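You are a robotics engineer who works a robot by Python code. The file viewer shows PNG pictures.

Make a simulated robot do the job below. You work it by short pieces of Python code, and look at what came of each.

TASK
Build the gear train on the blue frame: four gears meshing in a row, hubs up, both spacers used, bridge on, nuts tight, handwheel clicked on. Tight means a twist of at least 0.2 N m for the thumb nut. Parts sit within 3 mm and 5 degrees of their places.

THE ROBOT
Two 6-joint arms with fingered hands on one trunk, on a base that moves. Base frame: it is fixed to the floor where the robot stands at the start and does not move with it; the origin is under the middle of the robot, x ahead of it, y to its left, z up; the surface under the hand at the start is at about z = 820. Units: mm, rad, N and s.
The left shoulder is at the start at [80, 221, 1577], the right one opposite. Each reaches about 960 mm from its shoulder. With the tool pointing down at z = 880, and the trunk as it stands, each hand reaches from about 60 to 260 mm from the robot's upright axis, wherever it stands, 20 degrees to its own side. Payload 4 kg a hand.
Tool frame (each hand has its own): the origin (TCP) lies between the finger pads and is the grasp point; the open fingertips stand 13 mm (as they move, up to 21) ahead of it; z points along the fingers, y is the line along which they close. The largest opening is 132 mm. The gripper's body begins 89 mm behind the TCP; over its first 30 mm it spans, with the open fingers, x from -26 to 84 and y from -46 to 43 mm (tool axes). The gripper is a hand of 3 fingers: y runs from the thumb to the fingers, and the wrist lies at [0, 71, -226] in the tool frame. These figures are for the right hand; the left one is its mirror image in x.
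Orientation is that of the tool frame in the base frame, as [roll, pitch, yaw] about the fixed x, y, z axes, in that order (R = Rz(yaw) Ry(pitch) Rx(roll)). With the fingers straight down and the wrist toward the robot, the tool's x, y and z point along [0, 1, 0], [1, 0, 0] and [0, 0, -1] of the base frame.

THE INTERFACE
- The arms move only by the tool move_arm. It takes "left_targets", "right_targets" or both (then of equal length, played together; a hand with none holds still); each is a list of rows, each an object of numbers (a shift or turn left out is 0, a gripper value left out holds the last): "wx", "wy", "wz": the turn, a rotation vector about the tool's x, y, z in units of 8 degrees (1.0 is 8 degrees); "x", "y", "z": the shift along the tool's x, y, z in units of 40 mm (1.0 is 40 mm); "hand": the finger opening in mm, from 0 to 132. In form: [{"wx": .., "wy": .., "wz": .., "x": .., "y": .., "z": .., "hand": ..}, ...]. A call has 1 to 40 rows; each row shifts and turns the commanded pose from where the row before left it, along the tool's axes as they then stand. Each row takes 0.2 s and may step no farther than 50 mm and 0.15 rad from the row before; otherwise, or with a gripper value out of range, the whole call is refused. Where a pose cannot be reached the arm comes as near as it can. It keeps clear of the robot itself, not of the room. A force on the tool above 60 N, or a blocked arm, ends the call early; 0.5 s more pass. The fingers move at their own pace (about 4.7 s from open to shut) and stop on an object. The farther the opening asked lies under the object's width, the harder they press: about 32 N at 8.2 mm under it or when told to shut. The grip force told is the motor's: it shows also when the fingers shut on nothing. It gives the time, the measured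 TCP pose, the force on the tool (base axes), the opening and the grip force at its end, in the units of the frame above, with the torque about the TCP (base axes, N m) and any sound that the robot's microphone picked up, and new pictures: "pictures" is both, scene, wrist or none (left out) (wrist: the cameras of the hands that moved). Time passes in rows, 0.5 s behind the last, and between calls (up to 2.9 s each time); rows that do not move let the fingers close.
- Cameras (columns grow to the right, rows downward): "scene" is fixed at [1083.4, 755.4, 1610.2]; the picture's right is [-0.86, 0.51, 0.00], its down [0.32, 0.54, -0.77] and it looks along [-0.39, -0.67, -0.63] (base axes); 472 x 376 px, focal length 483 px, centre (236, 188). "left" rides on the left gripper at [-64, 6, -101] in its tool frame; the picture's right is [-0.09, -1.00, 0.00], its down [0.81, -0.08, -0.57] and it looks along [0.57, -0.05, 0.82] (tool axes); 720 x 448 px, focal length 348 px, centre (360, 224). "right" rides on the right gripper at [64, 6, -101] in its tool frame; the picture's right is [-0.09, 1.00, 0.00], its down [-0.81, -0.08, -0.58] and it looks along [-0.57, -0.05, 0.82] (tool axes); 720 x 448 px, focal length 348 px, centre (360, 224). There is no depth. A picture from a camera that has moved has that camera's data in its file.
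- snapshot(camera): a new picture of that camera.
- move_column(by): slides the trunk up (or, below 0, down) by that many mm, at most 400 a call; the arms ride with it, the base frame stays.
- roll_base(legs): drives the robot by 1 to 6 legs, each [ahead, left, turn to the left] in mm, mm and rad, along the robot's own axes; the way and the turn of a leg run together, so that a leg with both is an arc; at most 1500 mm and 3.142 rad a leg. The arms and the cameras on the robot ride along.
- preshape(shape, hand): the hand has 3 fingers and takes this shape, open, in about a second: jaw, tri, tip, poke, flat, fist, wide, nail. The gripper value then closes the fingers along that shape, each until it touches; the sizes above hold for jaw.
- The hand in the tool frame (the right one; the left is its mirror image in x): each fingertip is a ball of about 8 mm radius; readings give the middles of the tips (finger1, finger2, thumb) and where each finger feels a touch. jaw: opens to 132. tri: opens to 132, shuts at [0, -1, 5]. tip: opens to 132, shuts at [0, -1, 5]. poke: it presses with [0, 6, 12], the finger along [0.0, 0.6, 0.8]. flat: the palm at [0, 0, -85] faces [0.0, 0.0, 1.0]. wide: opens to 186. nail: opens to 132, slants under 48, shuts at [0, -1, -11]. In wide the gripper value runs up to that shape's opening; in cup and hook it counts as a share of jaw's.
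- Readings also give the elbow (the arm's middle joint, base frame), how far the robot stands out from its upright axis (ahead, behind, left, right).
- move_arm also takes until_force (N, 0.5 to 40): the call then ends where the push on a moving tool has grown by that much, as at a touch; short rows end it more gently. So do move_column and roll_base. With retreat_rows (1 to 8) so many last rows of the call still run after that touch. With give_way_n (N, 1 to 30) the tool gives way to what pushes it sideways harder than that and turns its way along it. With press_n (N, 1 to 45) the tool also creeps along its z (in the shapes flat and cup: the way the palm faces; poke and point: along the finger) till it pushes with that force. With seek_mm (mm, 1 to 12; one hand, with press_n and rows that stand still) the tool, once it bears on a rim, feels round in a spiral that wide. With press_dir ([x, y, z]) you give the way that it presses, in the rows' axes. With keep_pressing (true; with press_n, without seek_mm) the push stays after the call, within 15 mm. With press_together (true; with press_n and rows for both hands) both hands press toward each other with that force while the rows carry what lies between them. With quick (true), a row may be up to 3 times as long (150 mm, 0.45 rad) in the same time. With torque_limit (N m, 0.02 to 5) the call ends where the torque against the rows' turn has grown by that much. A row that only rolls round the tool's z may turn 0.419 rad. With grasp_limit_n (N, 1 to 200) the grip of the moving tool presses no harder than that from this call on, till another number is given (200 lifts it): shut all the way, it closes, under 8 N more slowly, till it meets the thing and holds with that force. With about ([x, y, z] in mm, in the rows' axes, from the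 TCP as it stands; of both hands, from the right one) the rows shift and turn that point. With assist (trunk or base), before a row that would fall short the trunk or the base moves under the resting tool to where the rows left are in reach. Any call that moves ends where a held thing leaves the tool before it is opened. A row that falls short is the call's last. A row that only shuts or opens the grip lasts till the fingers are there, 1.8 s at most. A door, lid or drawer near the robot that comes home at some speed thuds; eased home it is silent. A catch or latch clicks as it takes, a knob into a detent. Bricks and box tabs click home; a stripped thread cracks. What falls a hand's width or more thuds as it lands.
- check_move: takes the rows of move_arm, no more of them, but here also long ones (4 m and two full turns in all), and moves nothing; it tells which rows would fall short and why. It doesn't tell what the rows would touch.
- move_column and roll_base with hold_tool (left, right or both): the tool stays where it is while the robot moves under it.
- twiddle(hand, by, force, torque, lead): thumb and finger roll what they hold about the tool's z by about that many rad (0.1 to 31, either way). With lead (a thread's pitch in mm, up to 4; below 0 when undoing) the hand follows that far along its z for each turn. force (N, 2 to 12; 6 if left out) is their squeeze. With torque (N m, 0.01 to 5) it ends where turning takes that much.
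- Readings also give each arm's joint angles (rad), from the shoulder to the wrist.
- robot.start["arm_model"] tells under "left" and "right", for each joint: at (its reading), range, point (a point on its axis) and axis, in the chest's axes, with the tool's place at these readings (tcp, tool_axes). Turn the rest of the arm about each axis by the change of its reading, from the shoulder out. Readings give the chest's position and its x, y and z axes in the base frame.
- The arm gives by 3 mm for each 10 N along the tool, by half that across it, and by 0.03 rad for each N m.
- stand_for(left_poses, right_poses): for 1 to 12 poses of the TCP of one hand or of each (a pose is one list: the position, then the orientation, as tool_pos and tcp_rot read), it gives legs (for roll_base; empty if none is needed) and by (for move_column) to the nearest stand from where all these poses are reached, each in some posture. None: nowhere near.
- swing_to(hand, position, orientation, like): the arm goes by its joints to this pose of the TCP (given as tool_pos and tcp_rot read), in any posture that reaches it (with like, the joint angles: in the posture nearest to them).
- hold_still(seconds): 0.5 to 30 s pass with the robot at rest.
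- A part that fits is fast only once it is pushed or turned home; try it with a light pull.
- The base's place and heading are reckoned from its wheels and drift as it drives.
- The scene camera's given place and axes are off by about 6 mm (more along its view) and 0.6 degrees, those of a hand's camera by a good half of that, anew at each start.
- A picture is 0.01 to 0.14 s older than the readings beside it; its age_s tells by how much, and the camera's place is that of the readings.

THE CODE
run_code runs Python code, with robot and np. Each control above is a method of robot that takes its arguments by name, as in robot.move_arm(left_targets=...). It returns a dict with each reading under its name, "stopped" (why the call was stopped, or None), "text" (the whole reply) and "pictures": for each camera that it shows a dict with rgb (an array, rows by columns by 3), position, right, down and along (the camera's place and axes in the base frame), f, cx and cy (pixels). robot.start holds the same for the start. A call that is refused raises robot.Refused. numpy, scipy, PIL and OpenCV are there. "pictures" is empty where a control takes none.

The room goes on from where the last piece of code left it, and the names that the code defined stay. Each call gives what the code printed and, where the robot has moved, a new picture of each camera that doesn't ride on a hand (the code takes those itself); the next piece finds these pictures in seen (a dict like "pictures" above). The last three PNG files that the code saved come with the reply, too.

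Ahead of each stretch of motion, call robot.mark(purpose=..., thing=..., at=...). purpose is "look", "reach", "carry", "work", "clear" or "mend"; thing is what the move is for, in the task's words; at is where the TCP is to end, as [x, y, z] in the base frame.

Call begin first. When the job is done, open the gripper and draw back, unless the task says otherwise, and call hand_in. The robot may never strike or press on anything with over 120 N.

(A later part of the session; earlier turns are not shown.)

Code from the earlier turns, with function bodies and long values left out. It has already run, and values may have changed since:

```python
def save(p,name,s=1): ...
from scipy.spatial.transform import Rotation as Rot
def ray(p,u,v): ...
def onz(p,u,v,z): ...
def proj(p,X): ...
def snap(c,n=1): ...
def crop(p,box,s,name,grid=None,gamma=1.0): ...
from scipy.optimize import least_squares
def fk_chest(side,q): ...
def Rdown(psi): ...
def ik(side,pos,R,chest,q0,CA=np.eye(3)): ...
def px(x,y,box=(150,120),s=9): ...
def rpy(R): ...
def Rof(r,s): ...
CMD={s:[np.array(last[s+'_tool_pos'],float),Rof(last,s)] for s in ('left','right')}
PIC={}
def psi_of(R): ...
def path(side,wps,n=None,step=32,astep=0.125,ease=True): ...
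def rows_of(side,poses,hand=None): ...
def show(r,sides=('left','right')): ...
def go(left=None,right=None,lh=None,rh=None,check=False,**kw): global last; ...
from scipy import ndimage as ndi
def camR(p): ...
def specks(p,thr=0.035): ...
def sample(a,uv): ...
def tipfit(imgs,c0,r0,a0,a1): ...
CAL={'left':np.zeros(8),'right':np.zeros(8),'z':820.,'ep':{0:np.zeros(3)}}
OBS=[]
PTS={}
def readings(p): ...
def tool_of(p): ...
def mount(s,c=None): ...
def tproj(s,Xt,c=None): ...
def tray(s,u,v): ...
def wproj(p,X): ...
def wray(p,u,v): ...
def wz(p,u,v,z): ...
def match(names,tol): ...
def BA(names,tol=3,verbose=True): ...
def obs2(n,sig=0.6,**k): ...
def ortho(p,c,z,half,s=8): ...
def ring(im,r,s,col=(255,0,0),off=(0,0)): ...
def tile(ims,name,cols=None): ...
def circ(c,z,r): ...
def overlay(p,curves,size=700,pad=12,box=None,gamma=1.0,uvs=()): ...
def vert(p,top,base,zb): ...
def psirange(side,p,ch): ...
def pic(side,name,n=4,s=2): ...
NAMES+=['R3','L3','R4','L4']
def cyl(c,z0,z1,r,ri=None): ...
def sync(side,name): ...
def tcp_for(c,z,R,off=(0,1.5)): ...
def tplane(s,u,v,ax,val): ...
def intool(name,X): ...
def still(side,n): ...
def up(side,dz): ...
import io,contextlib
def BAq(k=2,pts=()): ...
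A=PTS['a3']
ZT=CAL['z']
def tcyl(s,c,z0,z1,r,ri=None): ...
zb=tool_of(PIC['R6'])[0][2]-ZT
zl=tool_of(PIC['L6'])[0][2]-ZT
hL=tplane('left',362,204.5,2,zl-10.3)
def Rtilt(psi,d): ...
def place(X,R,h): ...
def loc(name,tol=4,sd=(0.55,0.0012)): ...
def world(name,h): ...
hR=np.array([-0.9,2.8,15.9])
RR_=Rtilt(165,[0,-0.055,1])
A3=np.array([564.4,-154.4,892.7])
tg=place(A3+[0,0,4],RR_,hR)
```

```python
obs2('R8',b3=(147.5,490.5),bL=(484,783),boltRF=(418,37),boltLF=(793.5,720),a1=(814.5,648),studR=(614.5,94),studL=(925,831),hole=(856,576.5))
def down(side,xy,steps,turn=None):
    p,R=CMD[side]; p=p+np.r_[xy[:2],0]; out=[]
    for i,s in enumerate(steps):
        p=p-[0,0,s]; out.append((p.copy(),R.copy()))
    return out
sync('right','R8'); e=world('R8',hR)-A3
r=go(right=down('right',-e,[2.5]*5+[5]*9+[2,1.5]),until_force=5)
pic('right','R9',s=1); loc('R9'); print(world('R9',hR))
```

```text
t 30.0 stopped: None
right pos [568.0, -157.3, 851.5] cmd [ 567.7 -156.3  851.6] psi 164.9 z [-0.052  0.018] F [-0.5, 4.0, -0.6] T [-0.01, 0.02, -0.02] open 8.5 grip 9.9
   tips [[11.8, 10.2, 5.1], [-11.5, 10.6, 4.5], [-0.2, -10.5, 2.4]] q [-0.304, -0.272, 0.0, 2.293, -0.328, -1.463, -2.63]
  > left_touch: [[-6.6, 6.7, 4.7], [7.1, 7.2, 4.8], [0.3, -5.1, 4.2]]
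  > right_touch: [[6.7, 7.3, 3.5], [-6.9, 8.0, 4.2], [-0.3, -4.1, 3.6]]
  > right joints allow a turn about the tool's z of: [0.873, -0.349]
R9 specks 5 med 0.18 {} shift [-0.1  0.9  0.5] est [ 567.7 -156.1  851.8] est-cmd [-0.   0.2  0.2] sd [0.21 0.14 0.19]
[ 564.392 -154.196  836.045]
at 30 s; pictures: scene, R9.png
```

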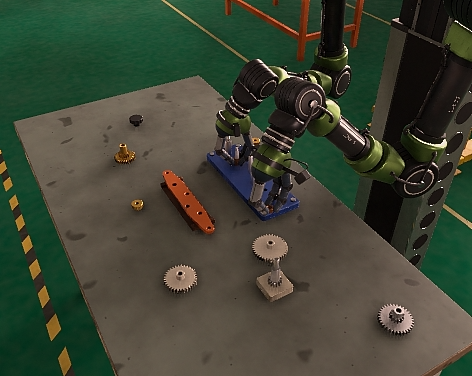

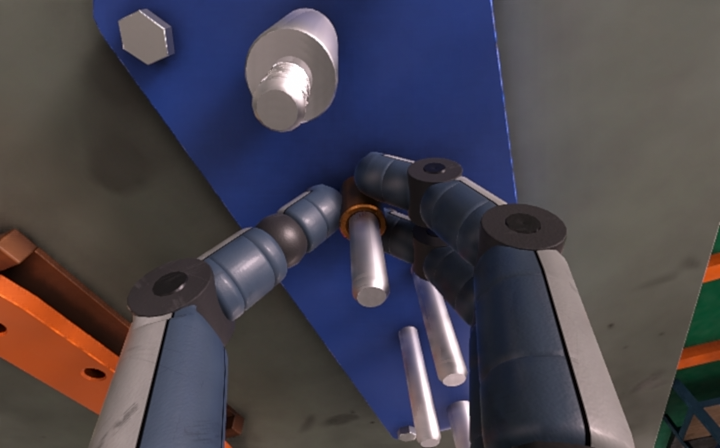

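```python
def obs1(n,sig=0.5,**k): obs2(n,sig,**{a:(2*u,2*v) for a,(u,v) in k.items()})
def edgefit(p,c,z,r,arc=None,w=2.5,sign=0,fit_r=True,proj_=None):
    """fit a level circle to image edges; returns xy, r, image point of the centre"""
    pj=proj_ or (lambda X:wproj(p,X)); x=np.array([c[0],c[1],r],float); th=np.linspace(0,2*np.pi,48,endpoint=False)
    C=lambda x,dr=0:pj(np.c_[x[0]+(x[2]+dr)*np.cos(th),x[1]+(x[2]+dr)*np.sin(th),np.full(len(th),z)])
    for it in range(3):
        U=C(x); T=np.roll(U,-1,0)-np.roll(U,1,0); Nn=np.c_[T[:,1],-T[:,0]]; Nn/=np.linalg.norm(Nn,axis=1)[:,None]; Nn*=np.sign(((C(x,1)-U)*Nn).sum(1))[:,None]
        ang=np.degrees(np.arctan2(-Nn[:,1],Nn[:,0])); ok=np.ones(len(th),bool) if arc is None else ((ang-arc[0])%360<=arc[1]-arc[0])
        ww=w if it==0 else min(w,1.5); rr=np.arange(-ww-1,ww+1.01,0.2); S=sample(p['rgb'],U[:,None]+rr[None,:,None]*Nn[:,None])
        Gd=np.gradient(ndi.gaussian_filter1d(np.sqrt(S.clip(0)),2,axis=1),axis=1); g=np.linalg.norm(Gd,axis=2) if sign==0 else sign*Gd.sum(2)
        g[:,np.abs(rr)>ww]=-9; E=U+rr[g.argmax(1)][:,None]*Nn
        s=least_squares(lambda y:np.r_[((C(y)-E)*Nn).sum(1)[ok],(y[2]-r)*(0.1 if fit_r else 100)],x,loss='cauchy',f_scale=0.4); x=s.x
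    return x[:2],x[2],pj(np.r_[x[:2],z]),np.median(np.abs(s.fun))
def auto(name,pt,z,r,uv=None,sig=0.35,**k):
    p=PIC[name]; c=PTS[pt] if uv is None else wz(p,*uv,z)
    xy,rr,u,e=edgefit(p,c,z,r,**k); print(name,pt,xy.round(1),'r %.2f'%rr,u.round(1),'e %.2f'%e); obs1(name,sig,**{pt:u})
    return overlay(p,[circ(xy,z,rr)],300,pad=6)
ims=[auto('R9','a3',892.7,3.7,(372,297)),auto('R9','a2',892.7,3.7,(454,381)),auto('R9','a1',892.7,3.7,(430.5,442)),auto('R9','studR',905,2.7,(277.5,112)),
     auto('R8','a1',892.7,3.7,(407.2,324)),auto('R8','studR',905,2.7,(307.2,47)),auto('R7','studR',905,2.7,(355.5,34)),auto('R8','studL',905,2.7,(462.5,415.5),w=1.5)]
obs1('R9',0.8,boltRF=(143.5,37.5),b2=(95,373.5))
tile(ims,'a.png',4)
PTS['studR']=np.array([560.6,-209.3,905]);PTS['a2']=np.array([552.5,-105.7,893]);PTS['studL']=np.array([560,31,905.]);PTS['hole']=np.array([555,-25,835.])
BAq(2,('a1','a2','a3','studR','boltRF'))
print(wz(PIC['R8'],462.5,415.5,PTS['studR'][2]),[wz(PIC['R8'],428,288.2,z) for z in (834,836)])
tile([overlay(PIC['R9'],[circ(PTS['studR'],z,9) for z in (836,882)],600),overlay(PIC['R8'],[circ([560,31],z,9) for z in (836,882)],600)],'b.png')
```

```text
R9 a3 [ 563.7 -155.1] r 3.81 [371.6 297.4] e 0.10
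R9 a2 [ 551.5 -107. ] r 3.85 [454.3 380.1] e 0.11
R9 a1 [569.9 -65.2] r 3.84 [430.2 443.2] e 0.14
R9 studR [ 560.1 -209.2] r 2.91 [277.4 111.3] e 0.45
R8 a1 [570.3 -63.4] r 3.81 [406.8 324.3] e 0.13
R8 studR [ 560.6 -208.9] r 2.98 [307.8  45.9] e 0.24
R7 studR [ 561.4 -209.2] r 3.43 [354.3  34.1] e 0.52
R8 studL [559.3  26. ] r 3.39 [462.7 415.7] e 0.12
L [2.3382, 3.2922, 4.4282, 0.0042, 0.0018, -0.001, -0.0005, -0.0001] 
R [3.0682, 3.5481, -2.4029, -0.0018, 0.0004, -0.0033, 0.0003, -0.001] 
sd [0.3278, 0.2454, 0.4032, 0.0007, 0.0007, 0.0007, 0.0006, 0.0014, 0.3583] z 820.58 {0: array([1.027, 0.622, 0.002]), 1: array([-0., -0., -0.])} specks 72
R8 n 16 med 0.18 bad 0 est-tcp [-0.3 -0.1 -0.1 -0.4  0.8  0.5] est-cam [-0.4 -0.6  0.1  0.7 -0.1  0.7] est-cmd [ 0.6 -0.1  0.1]
R9 n 11 med 0.09 bad 0 est-tcp [-0.1  1.   0.3  0.9  1.   0.5] est-cam [ 0.4  0.4  0.7 -0.6 -0.2  1.4] est-cmd [ 0.2 -0.   0.2]
a1 [570.5 -62.3 891.5] sd [0.3 0.6 0.5] res [0.2 0.3 0.1 0.3]
a2 [ 551.8 -104.6  891.4] sd [0.3 0.7 0.5] res [0.2 0. ]
a3 [ 564.2 -154.2  891.8] sd [0.3 0.5 0.5] res [0.6 0.6 0.2]
boltRF [ 603.  -226.7  841.3] sd [0.4 0.3 0.9] res [1.9 0.3 0.5 1. ]
studR [ 561.1 -208.7  902.4] sd [0.3 0.4 1. ] res [0.1 0.2 0.8]
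[559.676  31.147 902.41 ] [array([555.449, -22.38 , 834.   ]), array([555.356, -24.559, 836.   ])]
at 30 s; pictures: a.png, b.png
```

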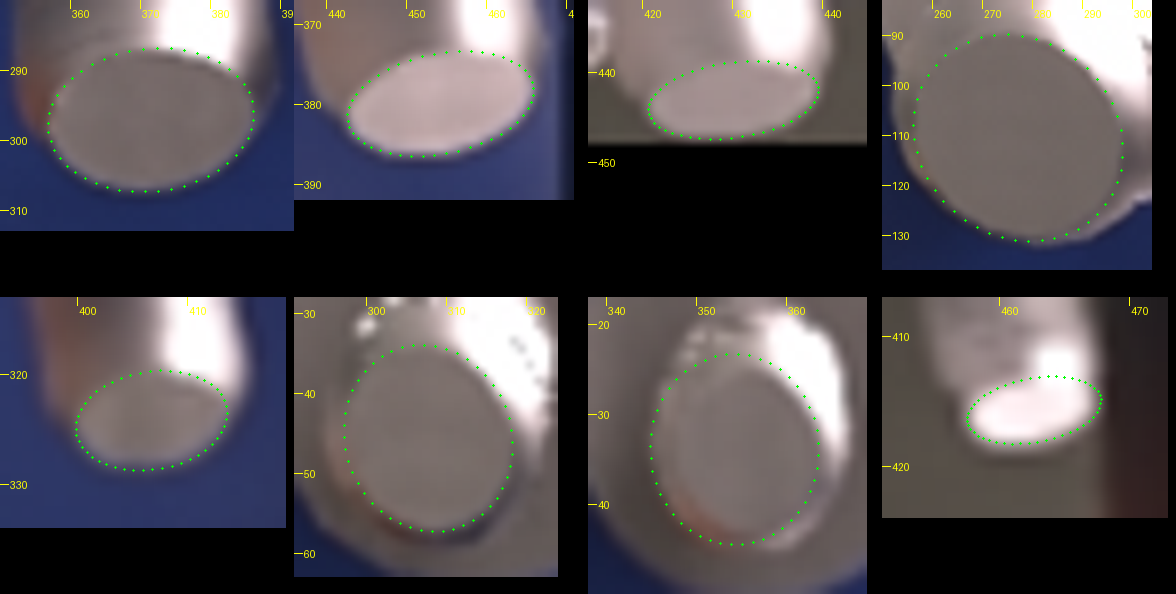

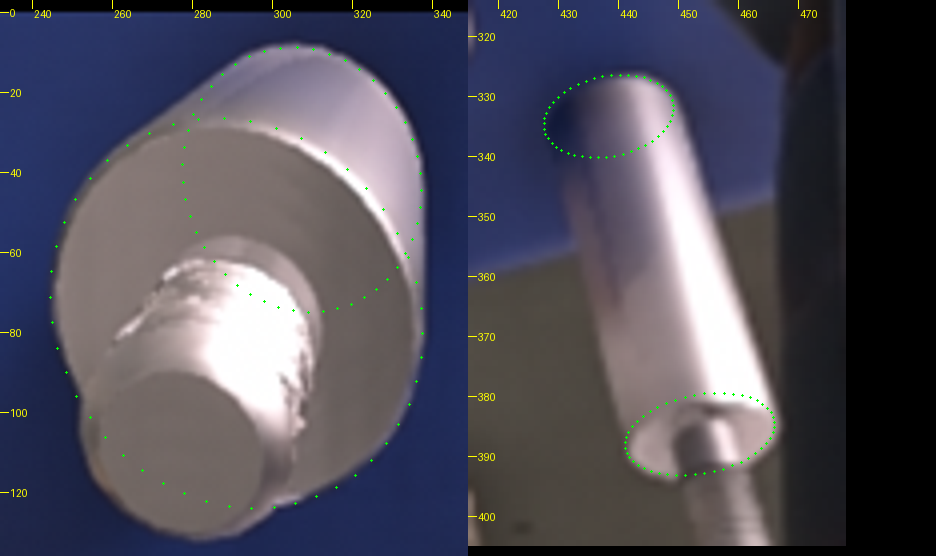

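```python
OBS[:]=[o for o in OBS if not(o[0]=='R7' and o[1]=='studR')]
ZF=836.0; ZA=891.6
A1=np.array([570.5,-62.3,ZA]);A2=np.array([551.8,-104.7,ZA]);A3=np.array([564.2,-154.2,ZA]);A0=np.array([555.3,-24.7,ZF])
robot.mark(purpose='clear',thing='long spacer',at=(CMD['right'][0]+[0,0,70]).tolist())
r=go(right=still('right',1)+path('right',[up('right',72)],n=4),rh=24)
hL=np.array([-0.2,2.6,13.7]); RL_=Rtilt(-180,[0,-0.05,1]); RR_=Rtilt(145,[0,-0.05,1])
tl=place(A2+[0,0,4],RL_,hL); tr=place([*PTS['brass'][:2],895],RR_,[0,2.5,4])
sync('left','L7')
pl=path('left',[([610,20,945],Rtilt(-172,[0,-0.02,1])),(tl+[3,8,18],RL_),(tl,RL_)],n=13)
pr=path('right',[([740,-295,922],Rtilt(150,[0,-0.05,1])),(tr,RR_)],n=13)
go(left=pl,right=pr,check=True)
robot.mark(purpose='carry',thing='short spacer',at=place([*A2[:2],ZF],RL_,hL).tolist())
r=go(left=pl,right=pr,rh=34)
pic('left','L10'); loc('L10'); print(world('L10',hL)-A2)
pic('right','R10'); loc('R10')
```

```text
t 32.3 stopped: None
right pos [566.6, -156.2, 923.7] cmd [ 567.7 -156.3  923.6] psi 164.9 z [-0.052  0.018] F [0.9, -0.7, 0.8] T [-0.01, 0.0, 0.01] open 24.4 grip 0.0
   tips [[12.2, 20.0, 4.8], [-12.3, 20.1, 5.0], [-0.3, -20.6, 3.9]] q [-0.304, -0.171, 0.0, 2.442, -0.33, -1.698, -2.71]
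  > left_touch: [[-5.8, 7.3, 5.6], [6.9, 7.6, 5.4], [0.0, -4.9, 3.8]]
  > right joints allow a turn about the tool's z of: [0.524, -0.175]
every row is in reach
left fingertips at the last pose, as now bent (base frame): [[546.0, -93.0, 903.0], [546.0, -117.0, 903.0], [568.0, -105.0, 903.0]]
right fingertips at the last pose, as now bent (base frame): [[792.0, -353.0, 895.0], [805.0, -333.0, 895.0], [832.0, -366.0, 894.0]]
t 36.3 stopped: None
left pos [557.1, -105.2, 907.3] cmd [ 555.1 -104.9  909.2] psi -179.7 z [-0.048  0.003] F [-0.2, 0.3, 0.2] T [-0.01, 0.01, -0.01] open 6.9 grip 10.4
   tips [[-12.5, 10.6, 5.2], [12.0, 8.6, 4.6], [0.5, -11.5, 3.2]] q [-0.951, 0.164, 0.0, 2.014, -0.529, -1.737, -2.395]
right pos [815.8, -353.4, 899.2] cmd [ 815.6 -353.3  898.9] psi 145.0 z [-0.04   0.024] F [-0.5, -0.1, 0.7] T [0.03, -0.02, -0.01] open 33.0 grip 0.1
   tips [[11.7, 24.7, 4.6], [-11.7, 25.2, 5.0], [-0.1, -26.1, 4.0]] q [0.194, 0.424, 0.0, 1.609, -0.251, -1.428, -2.768]
  > left_touch: [[-6.8, 6.6, 4.8], [7.8, 6.3, 4.4], [-0.3, -5.7, 4.1]]
  > left joints allow a turn about the tool's z of: [0.698, -0.524]
  > right joints allow a turn about the tool's z of: [1.222, -0.175]
L10 specks 5 med 0.17 {} shift [ 0.9 -0.1  0.5] est [ 557.8 -104.5  907.9] est-cmd [ 2.7  0.4 -1.2] sd [0.29 0.33 0.31]
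[2.766 0.42  2.772]
R10 specks 13 med 0.13 {} shift [0.3 0.2 0.2] est [ 815.8 -353.5  899.7] est-cmd [ 0.2 -0.2  0.9] sd [0.14 0.12 0.12]
at 36 s; pictures: scene, L10.png, R10.png
```

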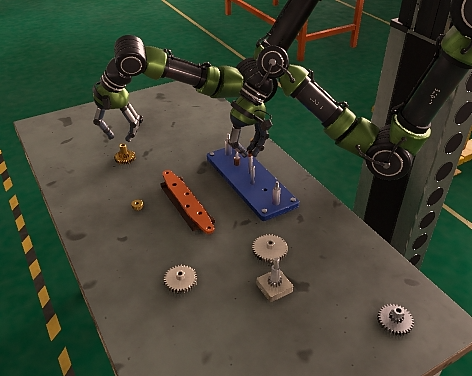

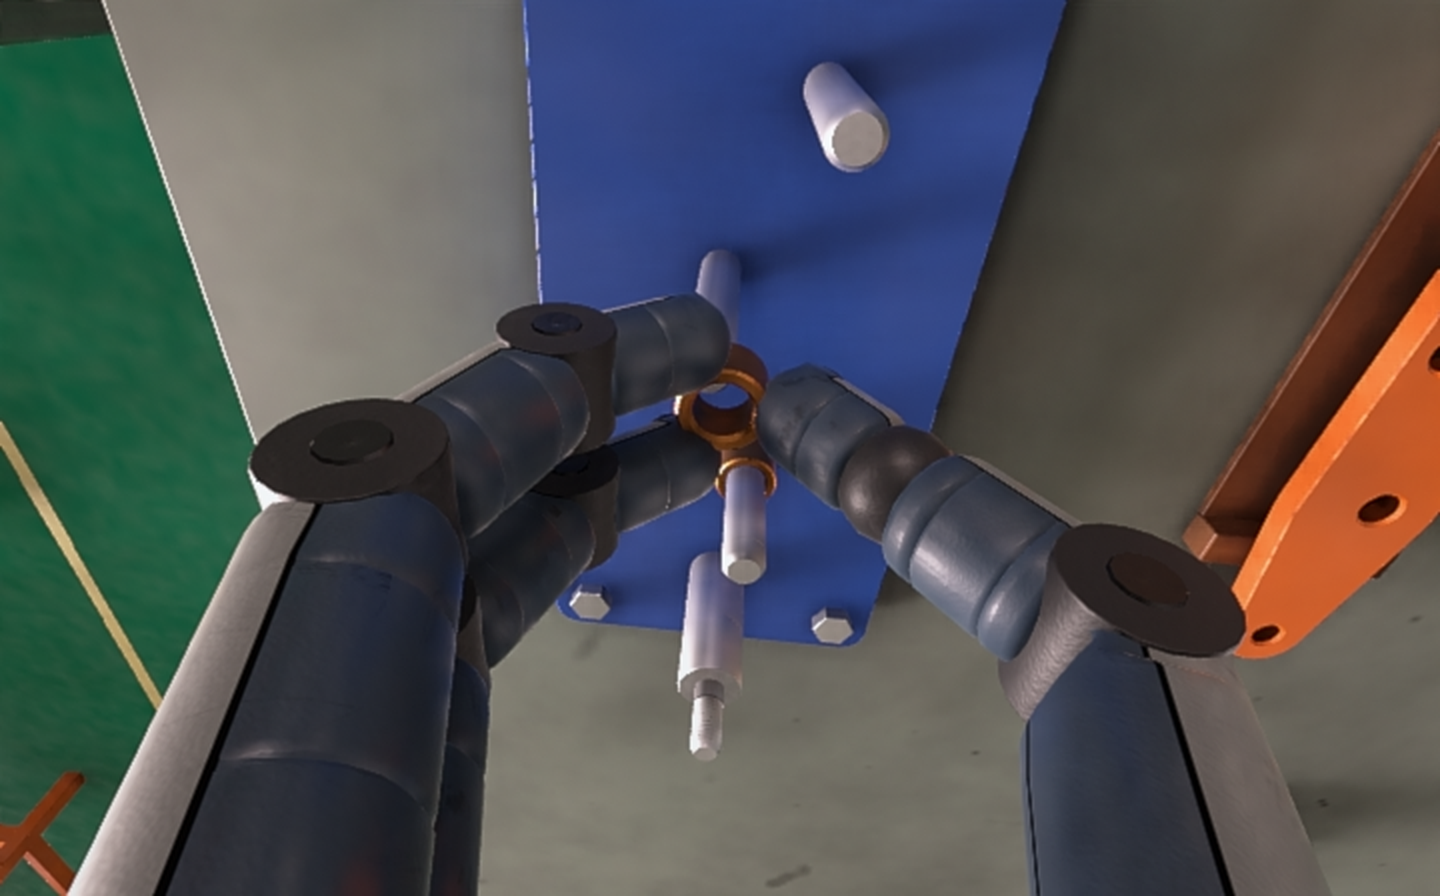

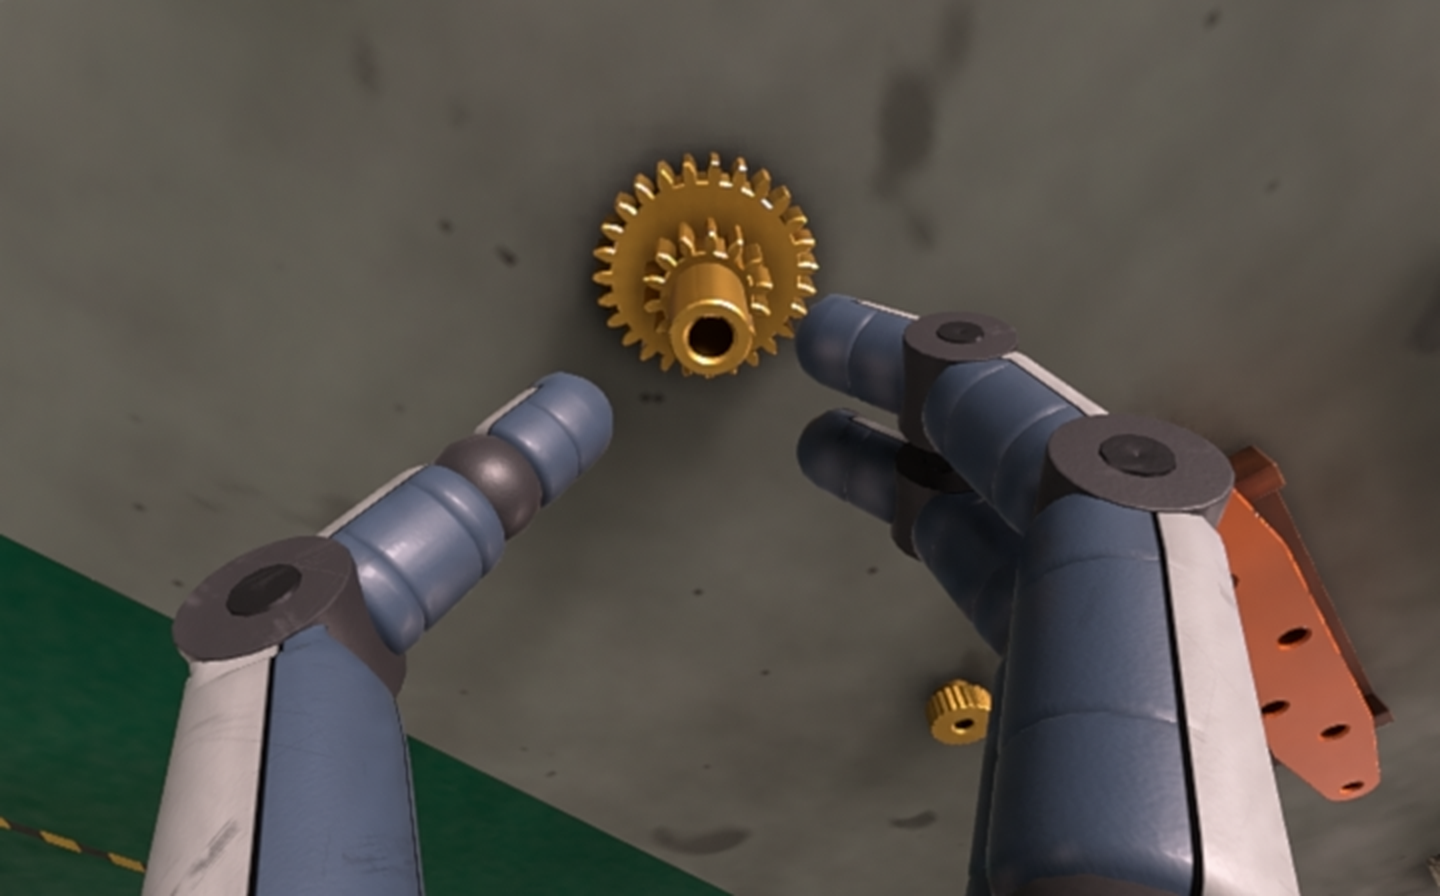

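```python
ims=[auto('L10','a1',ZA,3.8),auto('L10','a3',ZA,3.8,w=1.5)]
obs2('L10',b3=(1379,510.5),bR=(1266.5,635),boltRF=(833,629),boltRN=(588.5,605.5),studR=(705,753))
obs2('R10',brass=(711.5,337),b1=(1275,708),b2=(1294.5,636.5),b0=(1335,732),bL=(1352.5,787),nut1=(963.5,723.5))
BAq(2,('a1','a2','a3','studR','brass')); print(world('L10',hL)-PTS['a2'])
A2[:2]=PTS['a2'][:2]
sync('left','L10'); r=go(left=[(place(A2+[0,0,2.5],RL_,hL),RL_)])
pic('left','L11',s=0); loc('L11'); ims+=[auto('L11','a1',ZA,3.8),auto('L11','a3',ZA,3.8,w=1.5)]; loc('L11'); print(world('L11',hL)-A2)
ims.append(overlay(PIC['L11'],[circ(A2,ZA,3.8),circ(A2,ZF,5)],600,uvs=[tproj('left',circ(hL,13,r_)) for r_ in (5.15,8)]))
tile(ims[2:],'a.png')
```

```text
L10 a1 [570.3 -62.4] r 3.78 [428.8  69.9] e 0.11
L10 a3 [ 564.1 -153.9] r 3.81 [372.1 286.1] e 0.11
L [2.2916, 3.1494, 4.2643, 0.0044, 0.0016, -0.0007, 0.0001, -0.0] 
R [3.1204, 3.6537, -2.3228, -0.0021, 0.0001, -0.0031, 0.0002, -0.001] 
sd [0.3111, 0.2354, 0.3857, 0.0007, 0.0007, 0.0007, 0.0005, 0.0013, 0.3504] z 820.46 {0: array([0.867, 0.763, 0.002]), 1: array([ 0., -0., -0.])} specks 76
L10 n 13 med 0.14 bad 0 est-tcp [ 0.5  0.7  0.6  0.3 -0.8 -1. ] est-cam [ 0.8 -0.9  0.4  0.6  0.1  0.5] est-cmd [ 2.5  0.4 -1.2]
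R10 n 22 med 0.08 bad 0 est-tcp [-0.1 -0.2  0.5  0.4  0.4  1.7] est-cam [ 0.3  0.4 -0.1  0.6 -1.1 -0.4] est-cmd [ 0.  -0.3  0.9]
a1 [570.3 -62.3 891.5] sd [0.3 0.3 0.4] res [0.2 0.2 0.1 0.4 0. ]
a2 [ 551.6 -104.4  891.2] sd [0.3 0.6 0.5] res [0.1 0. ]
a3 [ 564.  -154.   891.5] sd [0.3 0.3 0.4] res [0.8 0.7 0.1 0.1]
brass [ 813.2 -351.7  864.7] sd [0.4 0.4 0.6] res [0.4 0.3 0.1]
studR [ 560.8 -208.6  902.3] sd [0.3 0.3 0.5] res [0.1 0.1 0.3]
[2.784 0.197 3.2  ]
t 36.9 stopped: None
left pos [554.1, -105.3, 906.8] cmd [ 554.9 -104.6  907.7] psi 179.8 z [-0.048  0.003] F [-0.5, 0.1, 0.3] T [0.0, 0.0, 0.03] open 6.9 grip 9.4
   tips [[-12.5, 10.6, 5.2], [12.0, 8.6, 4.6], [0.5, -11.5, 3.2]] q [-0.956, 0.157, 0.0, 2.019, -0.527, -1.735, -2.398]
  > left_touch: [[-7.6, 6.8, 4.7], [7.3, 6.0, 5.5], [-0.3, -6.1, 3.9]]
  > left joints allow a turn about the tool's z of: [0.698, -0.524]
L11 specks 5 med 0.06 {} shift [ 0.1 -0.1 -0.2] est [ 554.5 -104.2  907. ] est-cmd [-0.3  0.4 -0.6] sd [0.29 0.37 0.34]
L11 a1 [570.3 -62.4] r 3.77 [438.4  72.1] e 0.16
L11 a3 [ 564.1 -153.8] r 3.86 [380.  288.5] e 0.27
L11 specks 5 med 0.12 {'a1': np.float64(0.1), 'a3': np.float64(0.2)} shift [ 0. -0. -0.] est [ 554.4 -104.2  907.2] est-cmd [-0.4  0.5 -0.5] sd [0.09 0.11 0.24]
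[-0.382  0.522  2.013]
at 37 s; pictures: scene, a.png
```

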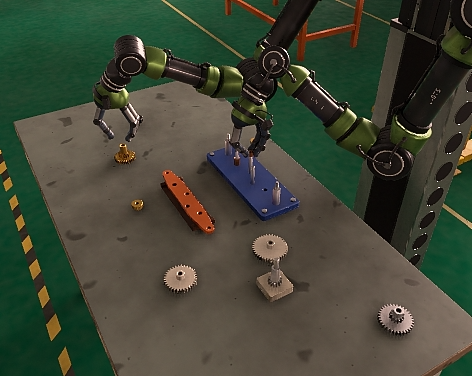

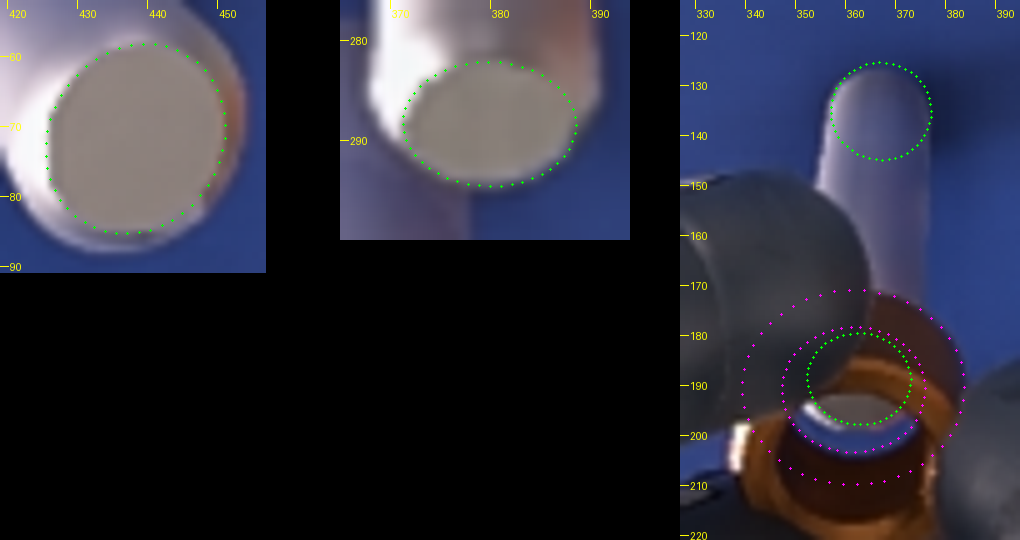

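```python
ZF=835.8;ZA=891.5;ZT=CAL['z']
A1=np.array([570.3,-62.3,ZA]);A2=np.array([551.6,-104.5,ZA]);A3=np.array([564.0,-154.0,ZA]);A0=np.array([555.1,-24.6,ZF])
sync('left','L11')
r=go(left=down('left',[0.3,-0.2],[2.5]*4+[5]*9+[2]),until_force=5)
pic('left','L12',s=1); loc('L12'); print(world('L12',hL))
```

```text
t 40.1 stopped: None
left pos [554.0, -104.9, 851.6] cmd [ 554.7 -104.4  850.2] psi 179.8 z [-0.048  0.003] F [0.9, 0.2, -0.1] T [0.0, -0.04, 0.01] open 7.1 grip 10.1
   tips [[-12.5, 10.6, 5.2], [11.7, 10.1, 5.3], [0.5, -11.5, 3.2]] q [-0.956, 0.098, 0.0, 1.915, -0.52, -1.593, -2.314]
  > left_touch: [[-6.5, 7.6, 4.8], [7.3, 8.1, 4.9], [-0.2, -5.6, 4.6]]
  > left joints allow a turn about the tool's z of: [0.698, -0.698]
L12 specks 2 med 0.18 {} shift [ 0.  -0.1 -0.5] est [ 554.3 -105.   850.8] est-cmd [-0.4 -0.6  0.6] sd [0.32 0.37 0.3 ]
[ 551.075 -104.701  837.235]
at 40 s; pictures: scene, L12.png
```

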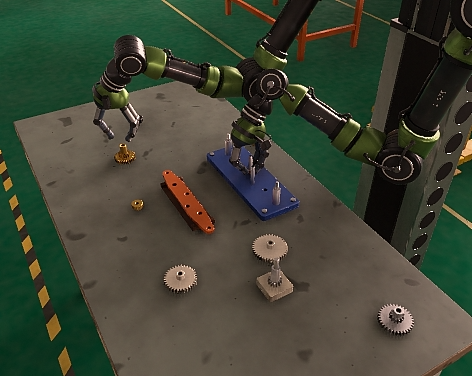

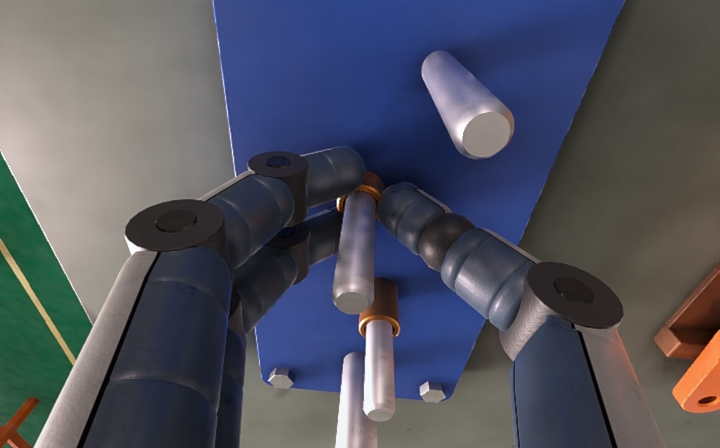

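```python
for a in ('a1','a2','a3'): auto('L12',a,ZA,3.8,w=4)
loc('L12')
robot.mark(purpose='clear',thing='short spacer',at=(CMD['left'][0]+[0,0,75]).tolist())
RL_=Rtilt(-155,[0,-0.05,1]); tl=place([*PTS['shaft'][:2],926],RL_,[0,2.5,4])
p0=CMD['left'][0].copy(); Rl0=CMD['left'][1].copy()
r=go(left=still('left',1)+path('left',[up('left',72)],n=4),lh=24)
robot.mark(purpose='reach',thing='input gear with its shaft',at=(tl-[0,0,56]).tolist())
r=go(left=path('left',[([600,-20,938],Rtilt(-174,[0,-0.05,1])),(tl+[-10,-25,10],RL_),(tl,RL_)]),lh=34)
pic('left','L13'); loc('L13')
```

```text
L12 a1 [569.9 -62.2] r 3.83 [486.1 135.6] e 0.14
L12 a2 [ 551.1 -104.8] r 3.81 [352.1 303.5] e 0.15
L12 a3 [ 563.7 -153.9] r 3.80 [379.7 415.5] e 0.24
L12 specks 2 med 0.12 {'a1': np.float64(0.1), 'a2': np.float64(2.6), 'a3': np.float64(0.1)} shift [ 0.4 -0.3 -0.6] est [ 554.7 -105.1  850.8] est-cmd [-0.1 -0.7  0.6] sd [0.07 0.1  0.14]
t 42.4 stopped: None
left pos [554.4, -103.3, 921.6] cmd [ 554.7 -104.4  922.2] psi 179.8 z [-0.048  0.003] F [0.1, -0.5, -0.5] T [-0.01, -0.02, -0.01] open 22.5 grip 0.0
   tips [[-12.1, 19.4, 5.4], [11.9, 19.5, 5.5], [-0.7, -21.6, 4.9]] q [-0.956, 0.175, 0.0, 2.044, -0.531, -1.772, -2.419]
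  > left joints allow a turn about the tool's z of: [0.698, -0.349]
t 46.1 stopped: None
left pos [699.2, 240.6, 928.0] cmd [701.7 240.4 929.9] psi -154.8 z [-0.049 -0.03 ] F [1.0, 0.0, -0.7] T [0.0, 0.0, 0.02] open 32.2 grip 0.1
   tips [[-11.8, 25.3, 5.8], [11.3, 25.3, 6.0], [0.9, -25.5, 5.1]] q [-0.01, 0.148, 0.0, 2.105, -0.26, -1.655, -2.793]
  > left joints allow a turn about the tool's z of: [0.175, -0.873]
L13 specks 8 med 0.15 {} shift [ 0.4 -0.  -0.4] est [699.5 241.2 928.3] est-cmd [-2.1  0.8 -1.6] sd [0.17 0.17 0.27]
at 46 s; pictures: scene, L13.png
```

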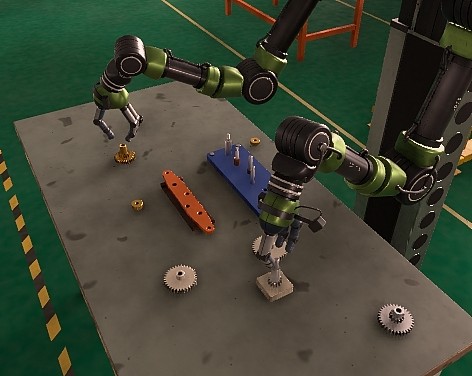

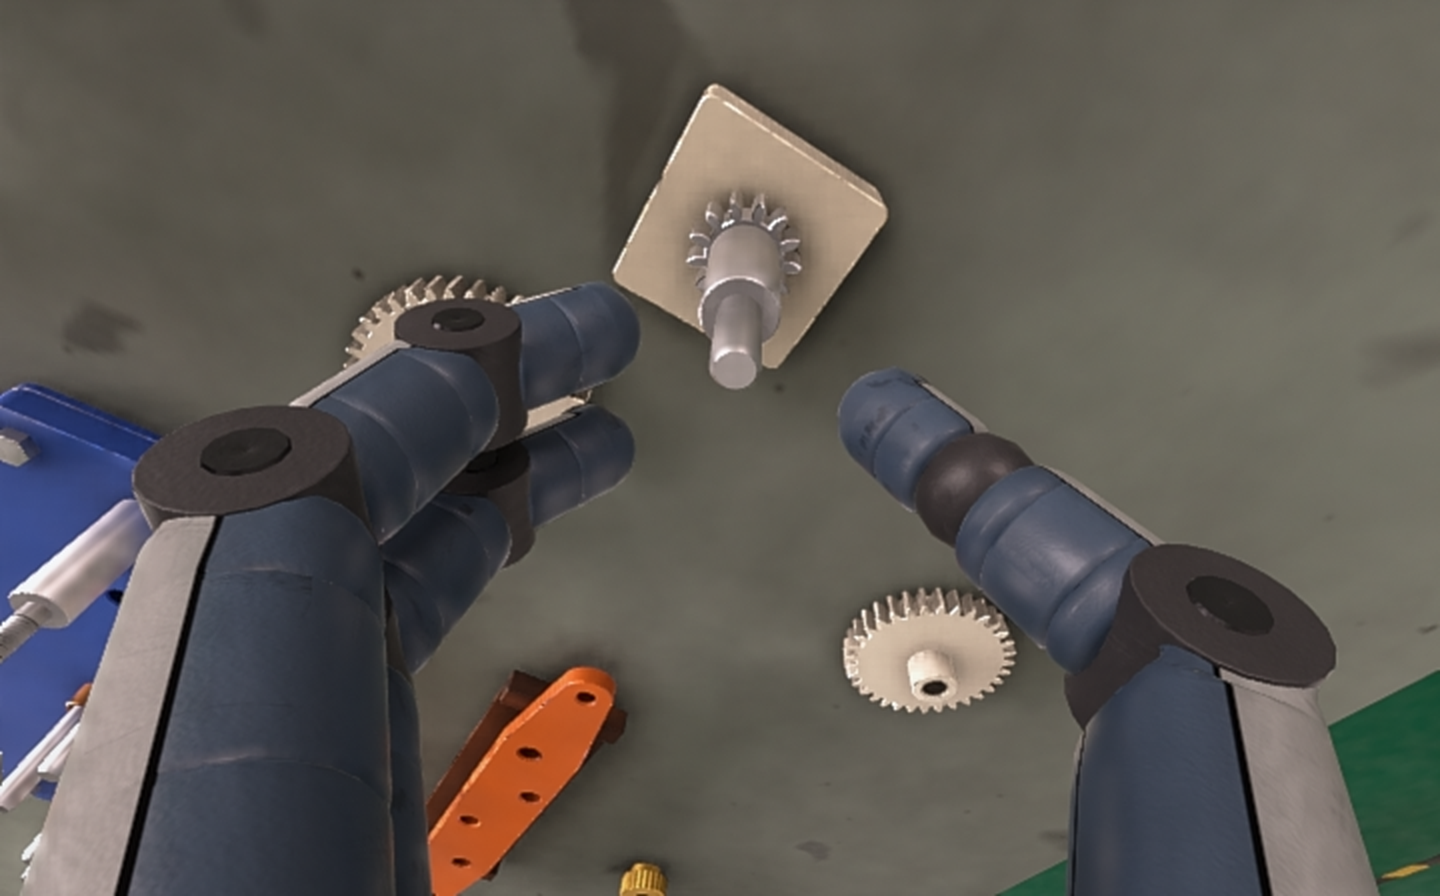

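```python
obs2('L13',bL=(586,697.5),b0=(529,753),b1=(530.5,797.5),b2=(469.5,820.5),b3=(461,862.5),g1=(934,688),shaft=(735.5,370))
BAq(2,('a1','a2','a3','shaft')); ZT=CAL['z']
c=PTS['shaft']; p=PIC['L13']
xy,rr,u,e=edgefit(p,c,882,9,arc=(-30,210)); print(xy,rr,e)
tile([overlay(p,[circ(c,848.5,9),circ(c,882,9),circ(c,907.4,4.2),circ(c,838.5,13.5)],900),overlay(PIC['L2'],[circ(c,848.5,9),circ(c,882,9),circ(c,907.4,4.2),circ(c,838.5,13.5)],900)],'a.png')
b=PTS['brass']; tile([ortho(p,c,907.4,8,30),overlay(PIC['R10'],[circ(b,ZT+10,29.5),circ(b,ZT+21,13.5),circ(b,864.5,9),circ(b,864.5,5.15)],800)],'b.png')
```

```text
L [2.3247, 3.0538, 4.2939, 0.0045, 0.0012, -0.0005, 0.0004, -0.0003] 
R [3.2314, 3.642, -2.4708, -0.0022, 0.0003, -0.0033, 0.0002, -0.0004] 
sd [0.3026, 0.2295, 0.373, 0.0007, 0.0006, 0.0007, 0.0005, 0.0012, 0.3425] z 820.51 {0: array([0.779, 0.478, 0.002]), 1: array([ 0., -0., -0.])} specks 80
L12 n 5 med 0.04 bad 0 est-tcp [ 0.6 -0.1 -0.8  0.9 -0.   0.2] est-cam [ 0.  -0.2 -0.2 -0.2  0.5 -1.5] est-cmd [-0.2 -0.6  0.7]
L13 n 16 med 0.15 bad 0 est-tcp [ 0.3  0.6  0.3  0.5  0.5 -1.8] est-cam [ 0.5 -0.6 -1.   0.  -0.3 -2.4] est-cmd [-2.1  0.8 -1.5]
a1 [570.3 -62.2 891.4] sd [0.2 0.3 0.4] res [0.2 0.4 0.1 0.3 0.1 0.  0. ]
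a2 [ 551.5 -104.9  891.5] sd [0.2 0.3 0.4] res [0.5 0.1 0.1]
a3 [ 564.  -154.   891.5] sd [0.2 0.3 0.4] res [1.1 0.6 0.2 0.1 0.1 0. ]
shaft [699.  239.4 907.5] sd [0.4 0.6 0.8] res [0.2 0.5 0.2]
[699.406 239.048] 8.730230073686618 0.2165499847611035
at 46 s; pictures: a.png, b.png
```

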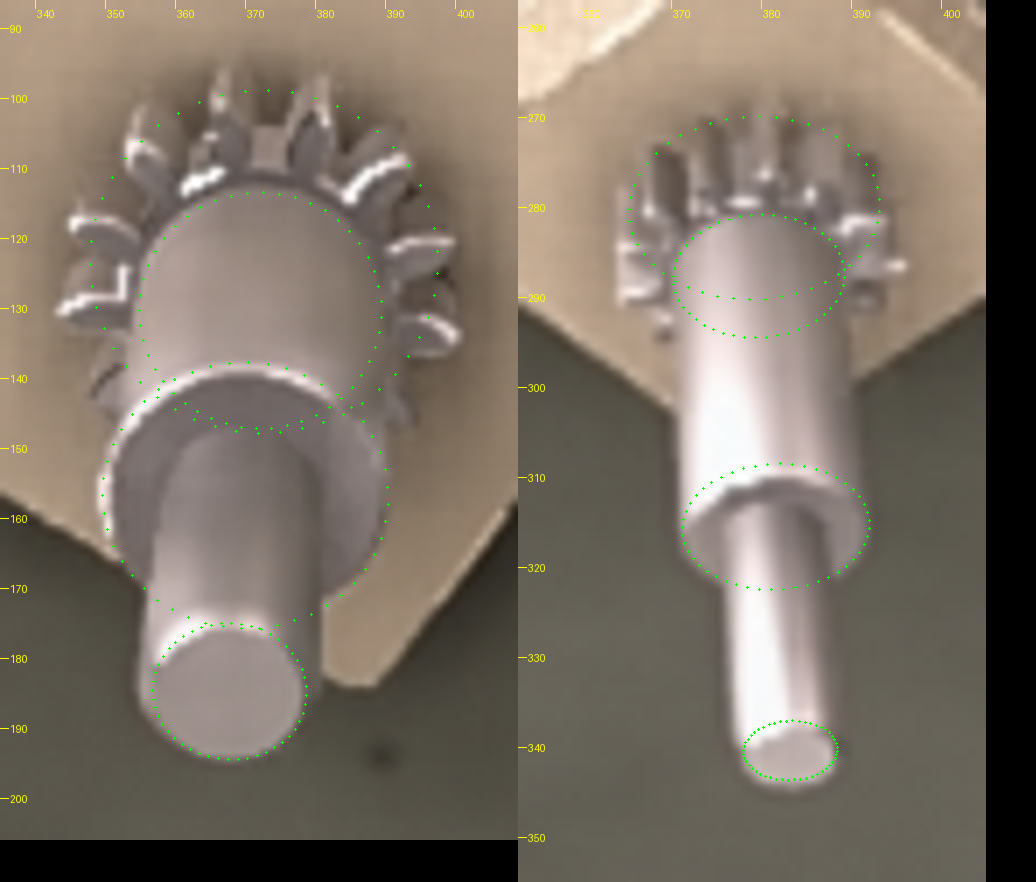

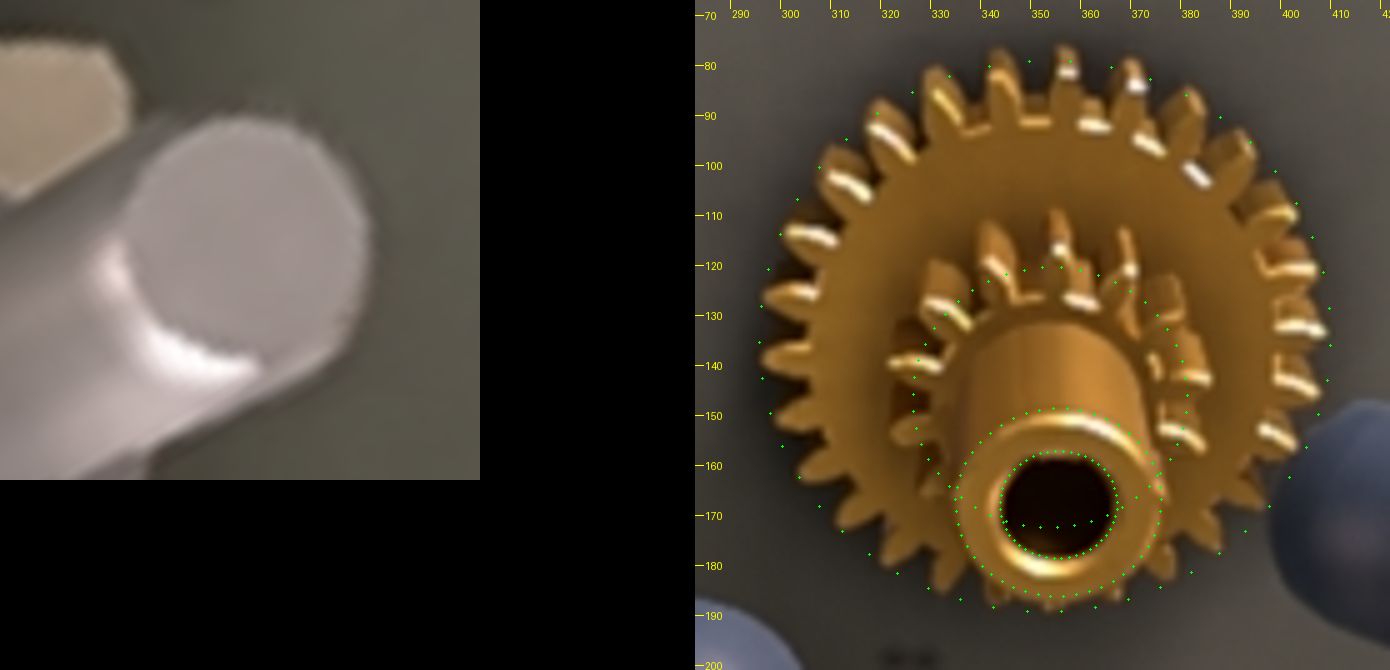

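```python
A2=np.array([551.5,-104.9,ZA]); A1=np.array([570.3,-62.2,ZA])
sync('left','L13'); sync('right','R10')
gl=place([699.2,239.2,872],RL_,[0,2.7,4]); gr=place([*PTS['brass'][:2],855],RR_,[0,2.7,4])
robot.mark(purpose='reach',thing='input gear with its shaft, and brass gear',at=gl.tolist())
r=go(left=path('left',[(gl+[0,0,30],RL_),(gl,RL_)],n=5),right=path('right',[(gr,RR_)],n=5),lh=27,rh=27)
r=go(left=still('left',1),right=still('right',1),lh=0,rh=0,grasp_limit_n=16)
pic('right','R14',s=0); pic('left','L14',s=0); loc('R14'); loc('L14')
tile([crop(PIC['R14'],(260,70,460,290),4,None,20),crop(PIC['L14'],(260,70,460,320),4,None,20)],'a.png')
```

```text
t 48.1 stopped: None
left pos [703.5, 239.8, 875.8] cmd [701.8 240.4 875.9] psi -154.9 z [-0.048 -0.021] F [1.2, 1.0, 0.2] T [-0.01, 0.0, -0.03] open 27.7 grip 0.0
   tips [[-12.6, 22.8, 5.3], [11.9, 21.9, 5.1], [0.1, -23.1, 3.7]] q [-0.017, 0.086, 0.0, 2.011, -0.269, -1.499, -2.749]
right pos [816.2, -353.5, 858.5] cmd [ 815.5 -353.4  858.9] psi 144.6 z [-0.041  0.024] F [-0.1, 0.1, 0.1] T [0.03, 0.04, 0.0] open 26.5 grip 0.0
   tips [[12.4, 21.9, 5.0], [-12.4, 21.0, 6.3], [-0.3, -21.3, 4.2]] q [0.194, 0.393, 0.0, 1.532, -0.262, -1.328, -2.733]
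  > left joints allow a turn about the tool's z of: [0.175, -1.047]
  > right joints allow a turn about the tool's z of: [1.396, -0.175]
t 49.9 stopped: None
left pos [703.4, 239.7, 875.4] cmd [701.8 240.4 875.9] psi -154.9 z [-0.048 -0.021] F [-0.8, 0.3, 0.4] T [-0.02, 0.0, 0.05] open 9.0 grip 13.4
   tips [[-12.2, 12.8, 5.9], [13.0, 9.0, 5.2], [0.0, -13.5, 2.8]] q [-0.017, 0.086, 0.0, 2.011, -0.271, -1.499, -2.749]
right pos [815.6, -354.5, 858.9] cmd [ 815.5 -353.4  858.9] psi 144.5 z [-0.045  0.028] F [-0.6, 0.3, 0.0] T [0.03, -0.02, -0.01] open 9.6 grip 10.4
   tips [[11.6, 9.9, 5.0], [-12.1, 11.5, 5.3], [-0.2, -13.1, 2.7]] q [0.195, 0.391, 0.0, 1.534, -0.26, -1.328, -2.735]
  > left_mean force: [-0.26, 0.14, 0.04]
  > left_touch: [[-7.2, 8.0, 3.8], [6.5, 6.8, 4.9], [0.7, -7.5, 3.9]]
  > right_mean force: [-0.14, 0.09, 0.19]
  > right_touch: [[5.9, 6.7, 3.0], [-7.7, 7.6, 4.5], [-0.2, -7.2, 4.5]]
  > left joints allow a turn about the tool's z of: [0.175, -1.047]
  > right joints allow a turn about the tool's z of: [1.396, -0.175]
R14 specks 14 med 0.11 {} shift [-0.7  0.1 -0.1] est [ 815.4 -354.1  858.2] est-cmd [-0.1 -0.7 -0.7] sd [0.09 0.07 0.08]
L14 specks 6 med 0.20 {} shift [-0.1  0.2 -0.1] est [702.5 240.4 875.8] est-cmd [ 0.7 -0.  -0.1] sd [0.13 0.12 0.17]
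at 50 s; pictures: scene, a.png
```

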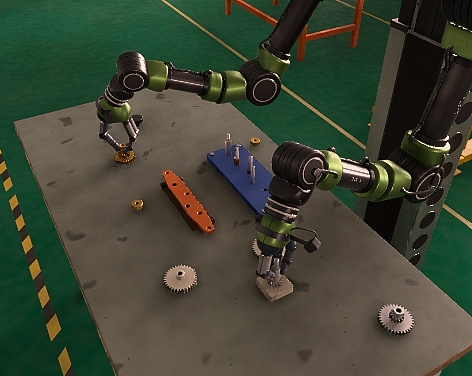

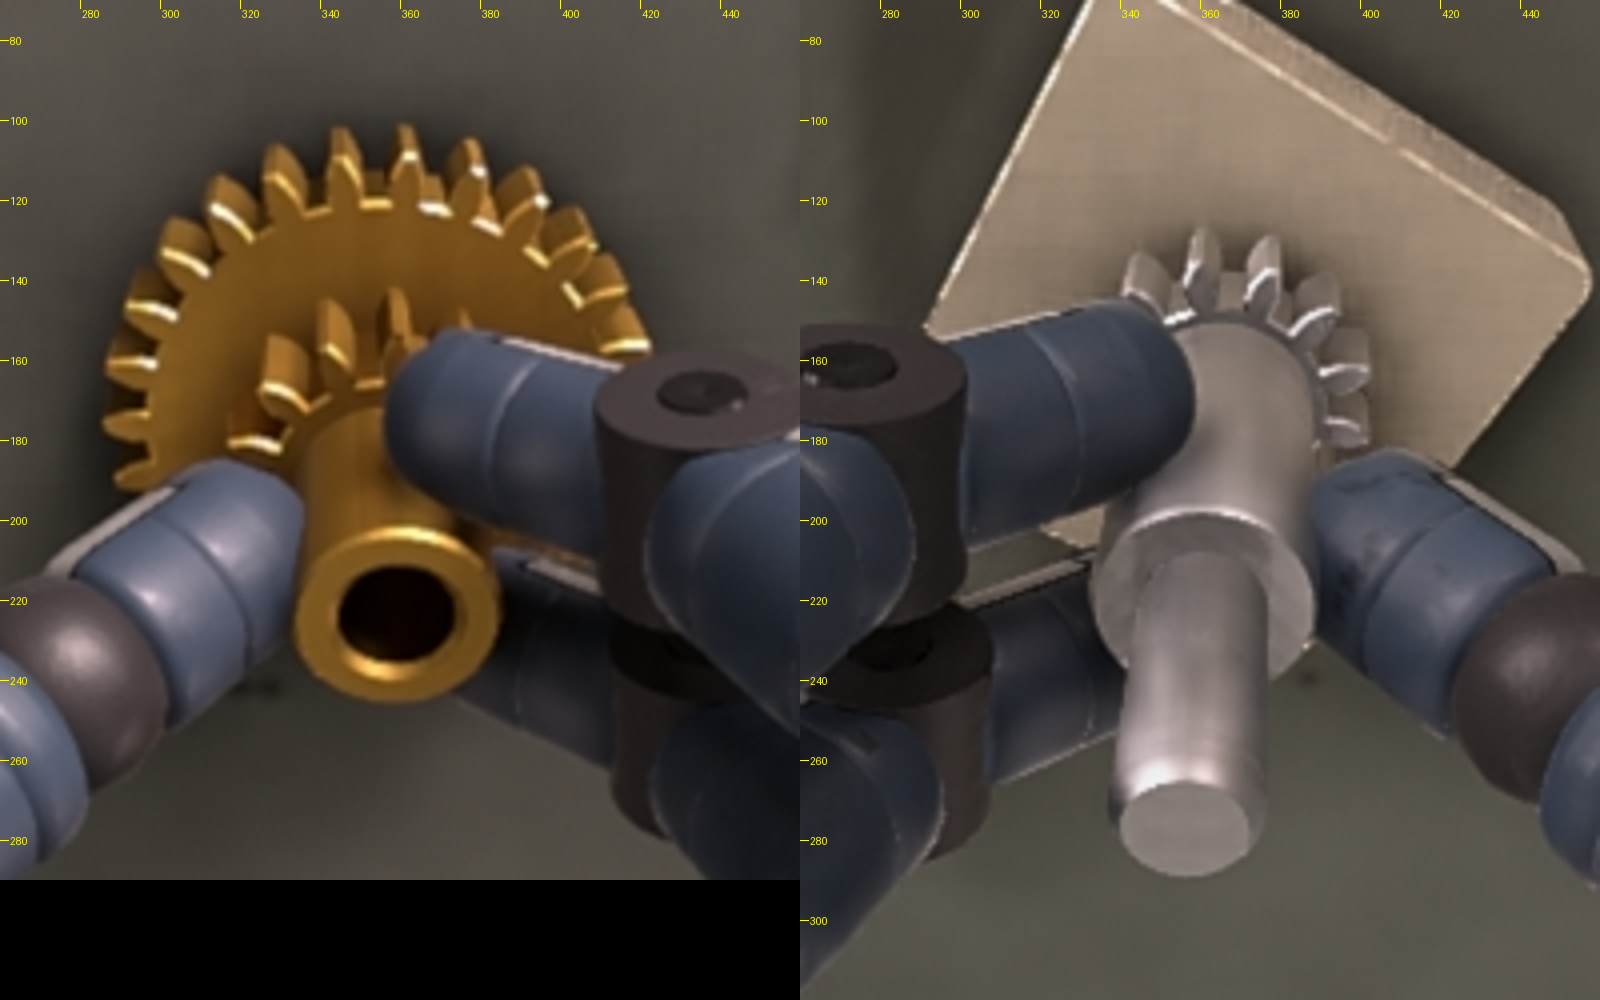

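```python
robot.mark(purpose='carry',thing='input gear with its shaft',at=[558,-25,873])
r=go(left=down('left',[-0.3,0],[-3,-5,-6,-8,-10]))
pic('left','L15',s=0); loc('L15')
S=snap('scene',6)
tile([crop(PIC['L15'],(260,40,470,320),3,None,20),crop(S,(240,220,310,310),9,None,10)],'a.png')
```

```text
t 51.4 stopped: None
left pos [703.1, 239.9, 908.4] cmd [701.5 240.4 907.9] psi -154.9 z [-0.043 -0.022] F [-0.5, -0.4, -1.5] T [-0.01, -0.01, 0.02] open 8.7 grip 16.0
   tips [[-12.2, 12.8, 5.9], [13.0, 9.0, 5.2], [0.0, -13.5, 2.8]] q [-0.017, 0.124, 0.0, 2.065, -0.269, -1.588, -2.773]
  > left_touch: [[-6.5, 8.9, 5.2], [7.5, 5.4, 5.4], [0.2, -6.6, 3.5]]
  > right_touch: [[6.5, 6.6, 3.7], [-8.5, 7.7, 5.1], [0.0, -6.4, 4.1]]
  > left joints allow a turn about the tool's z of: [0.175, -0.873]
L15 specks 9 med 0.09 {} shift [-0.3  0.3 -0.3] est [703.1 240.  907.5] est-cmd [ 1.6 -0.4 -0.4] sd [0.15 0.14 0.19]
at 51 s; pictures: scene, a.png
```

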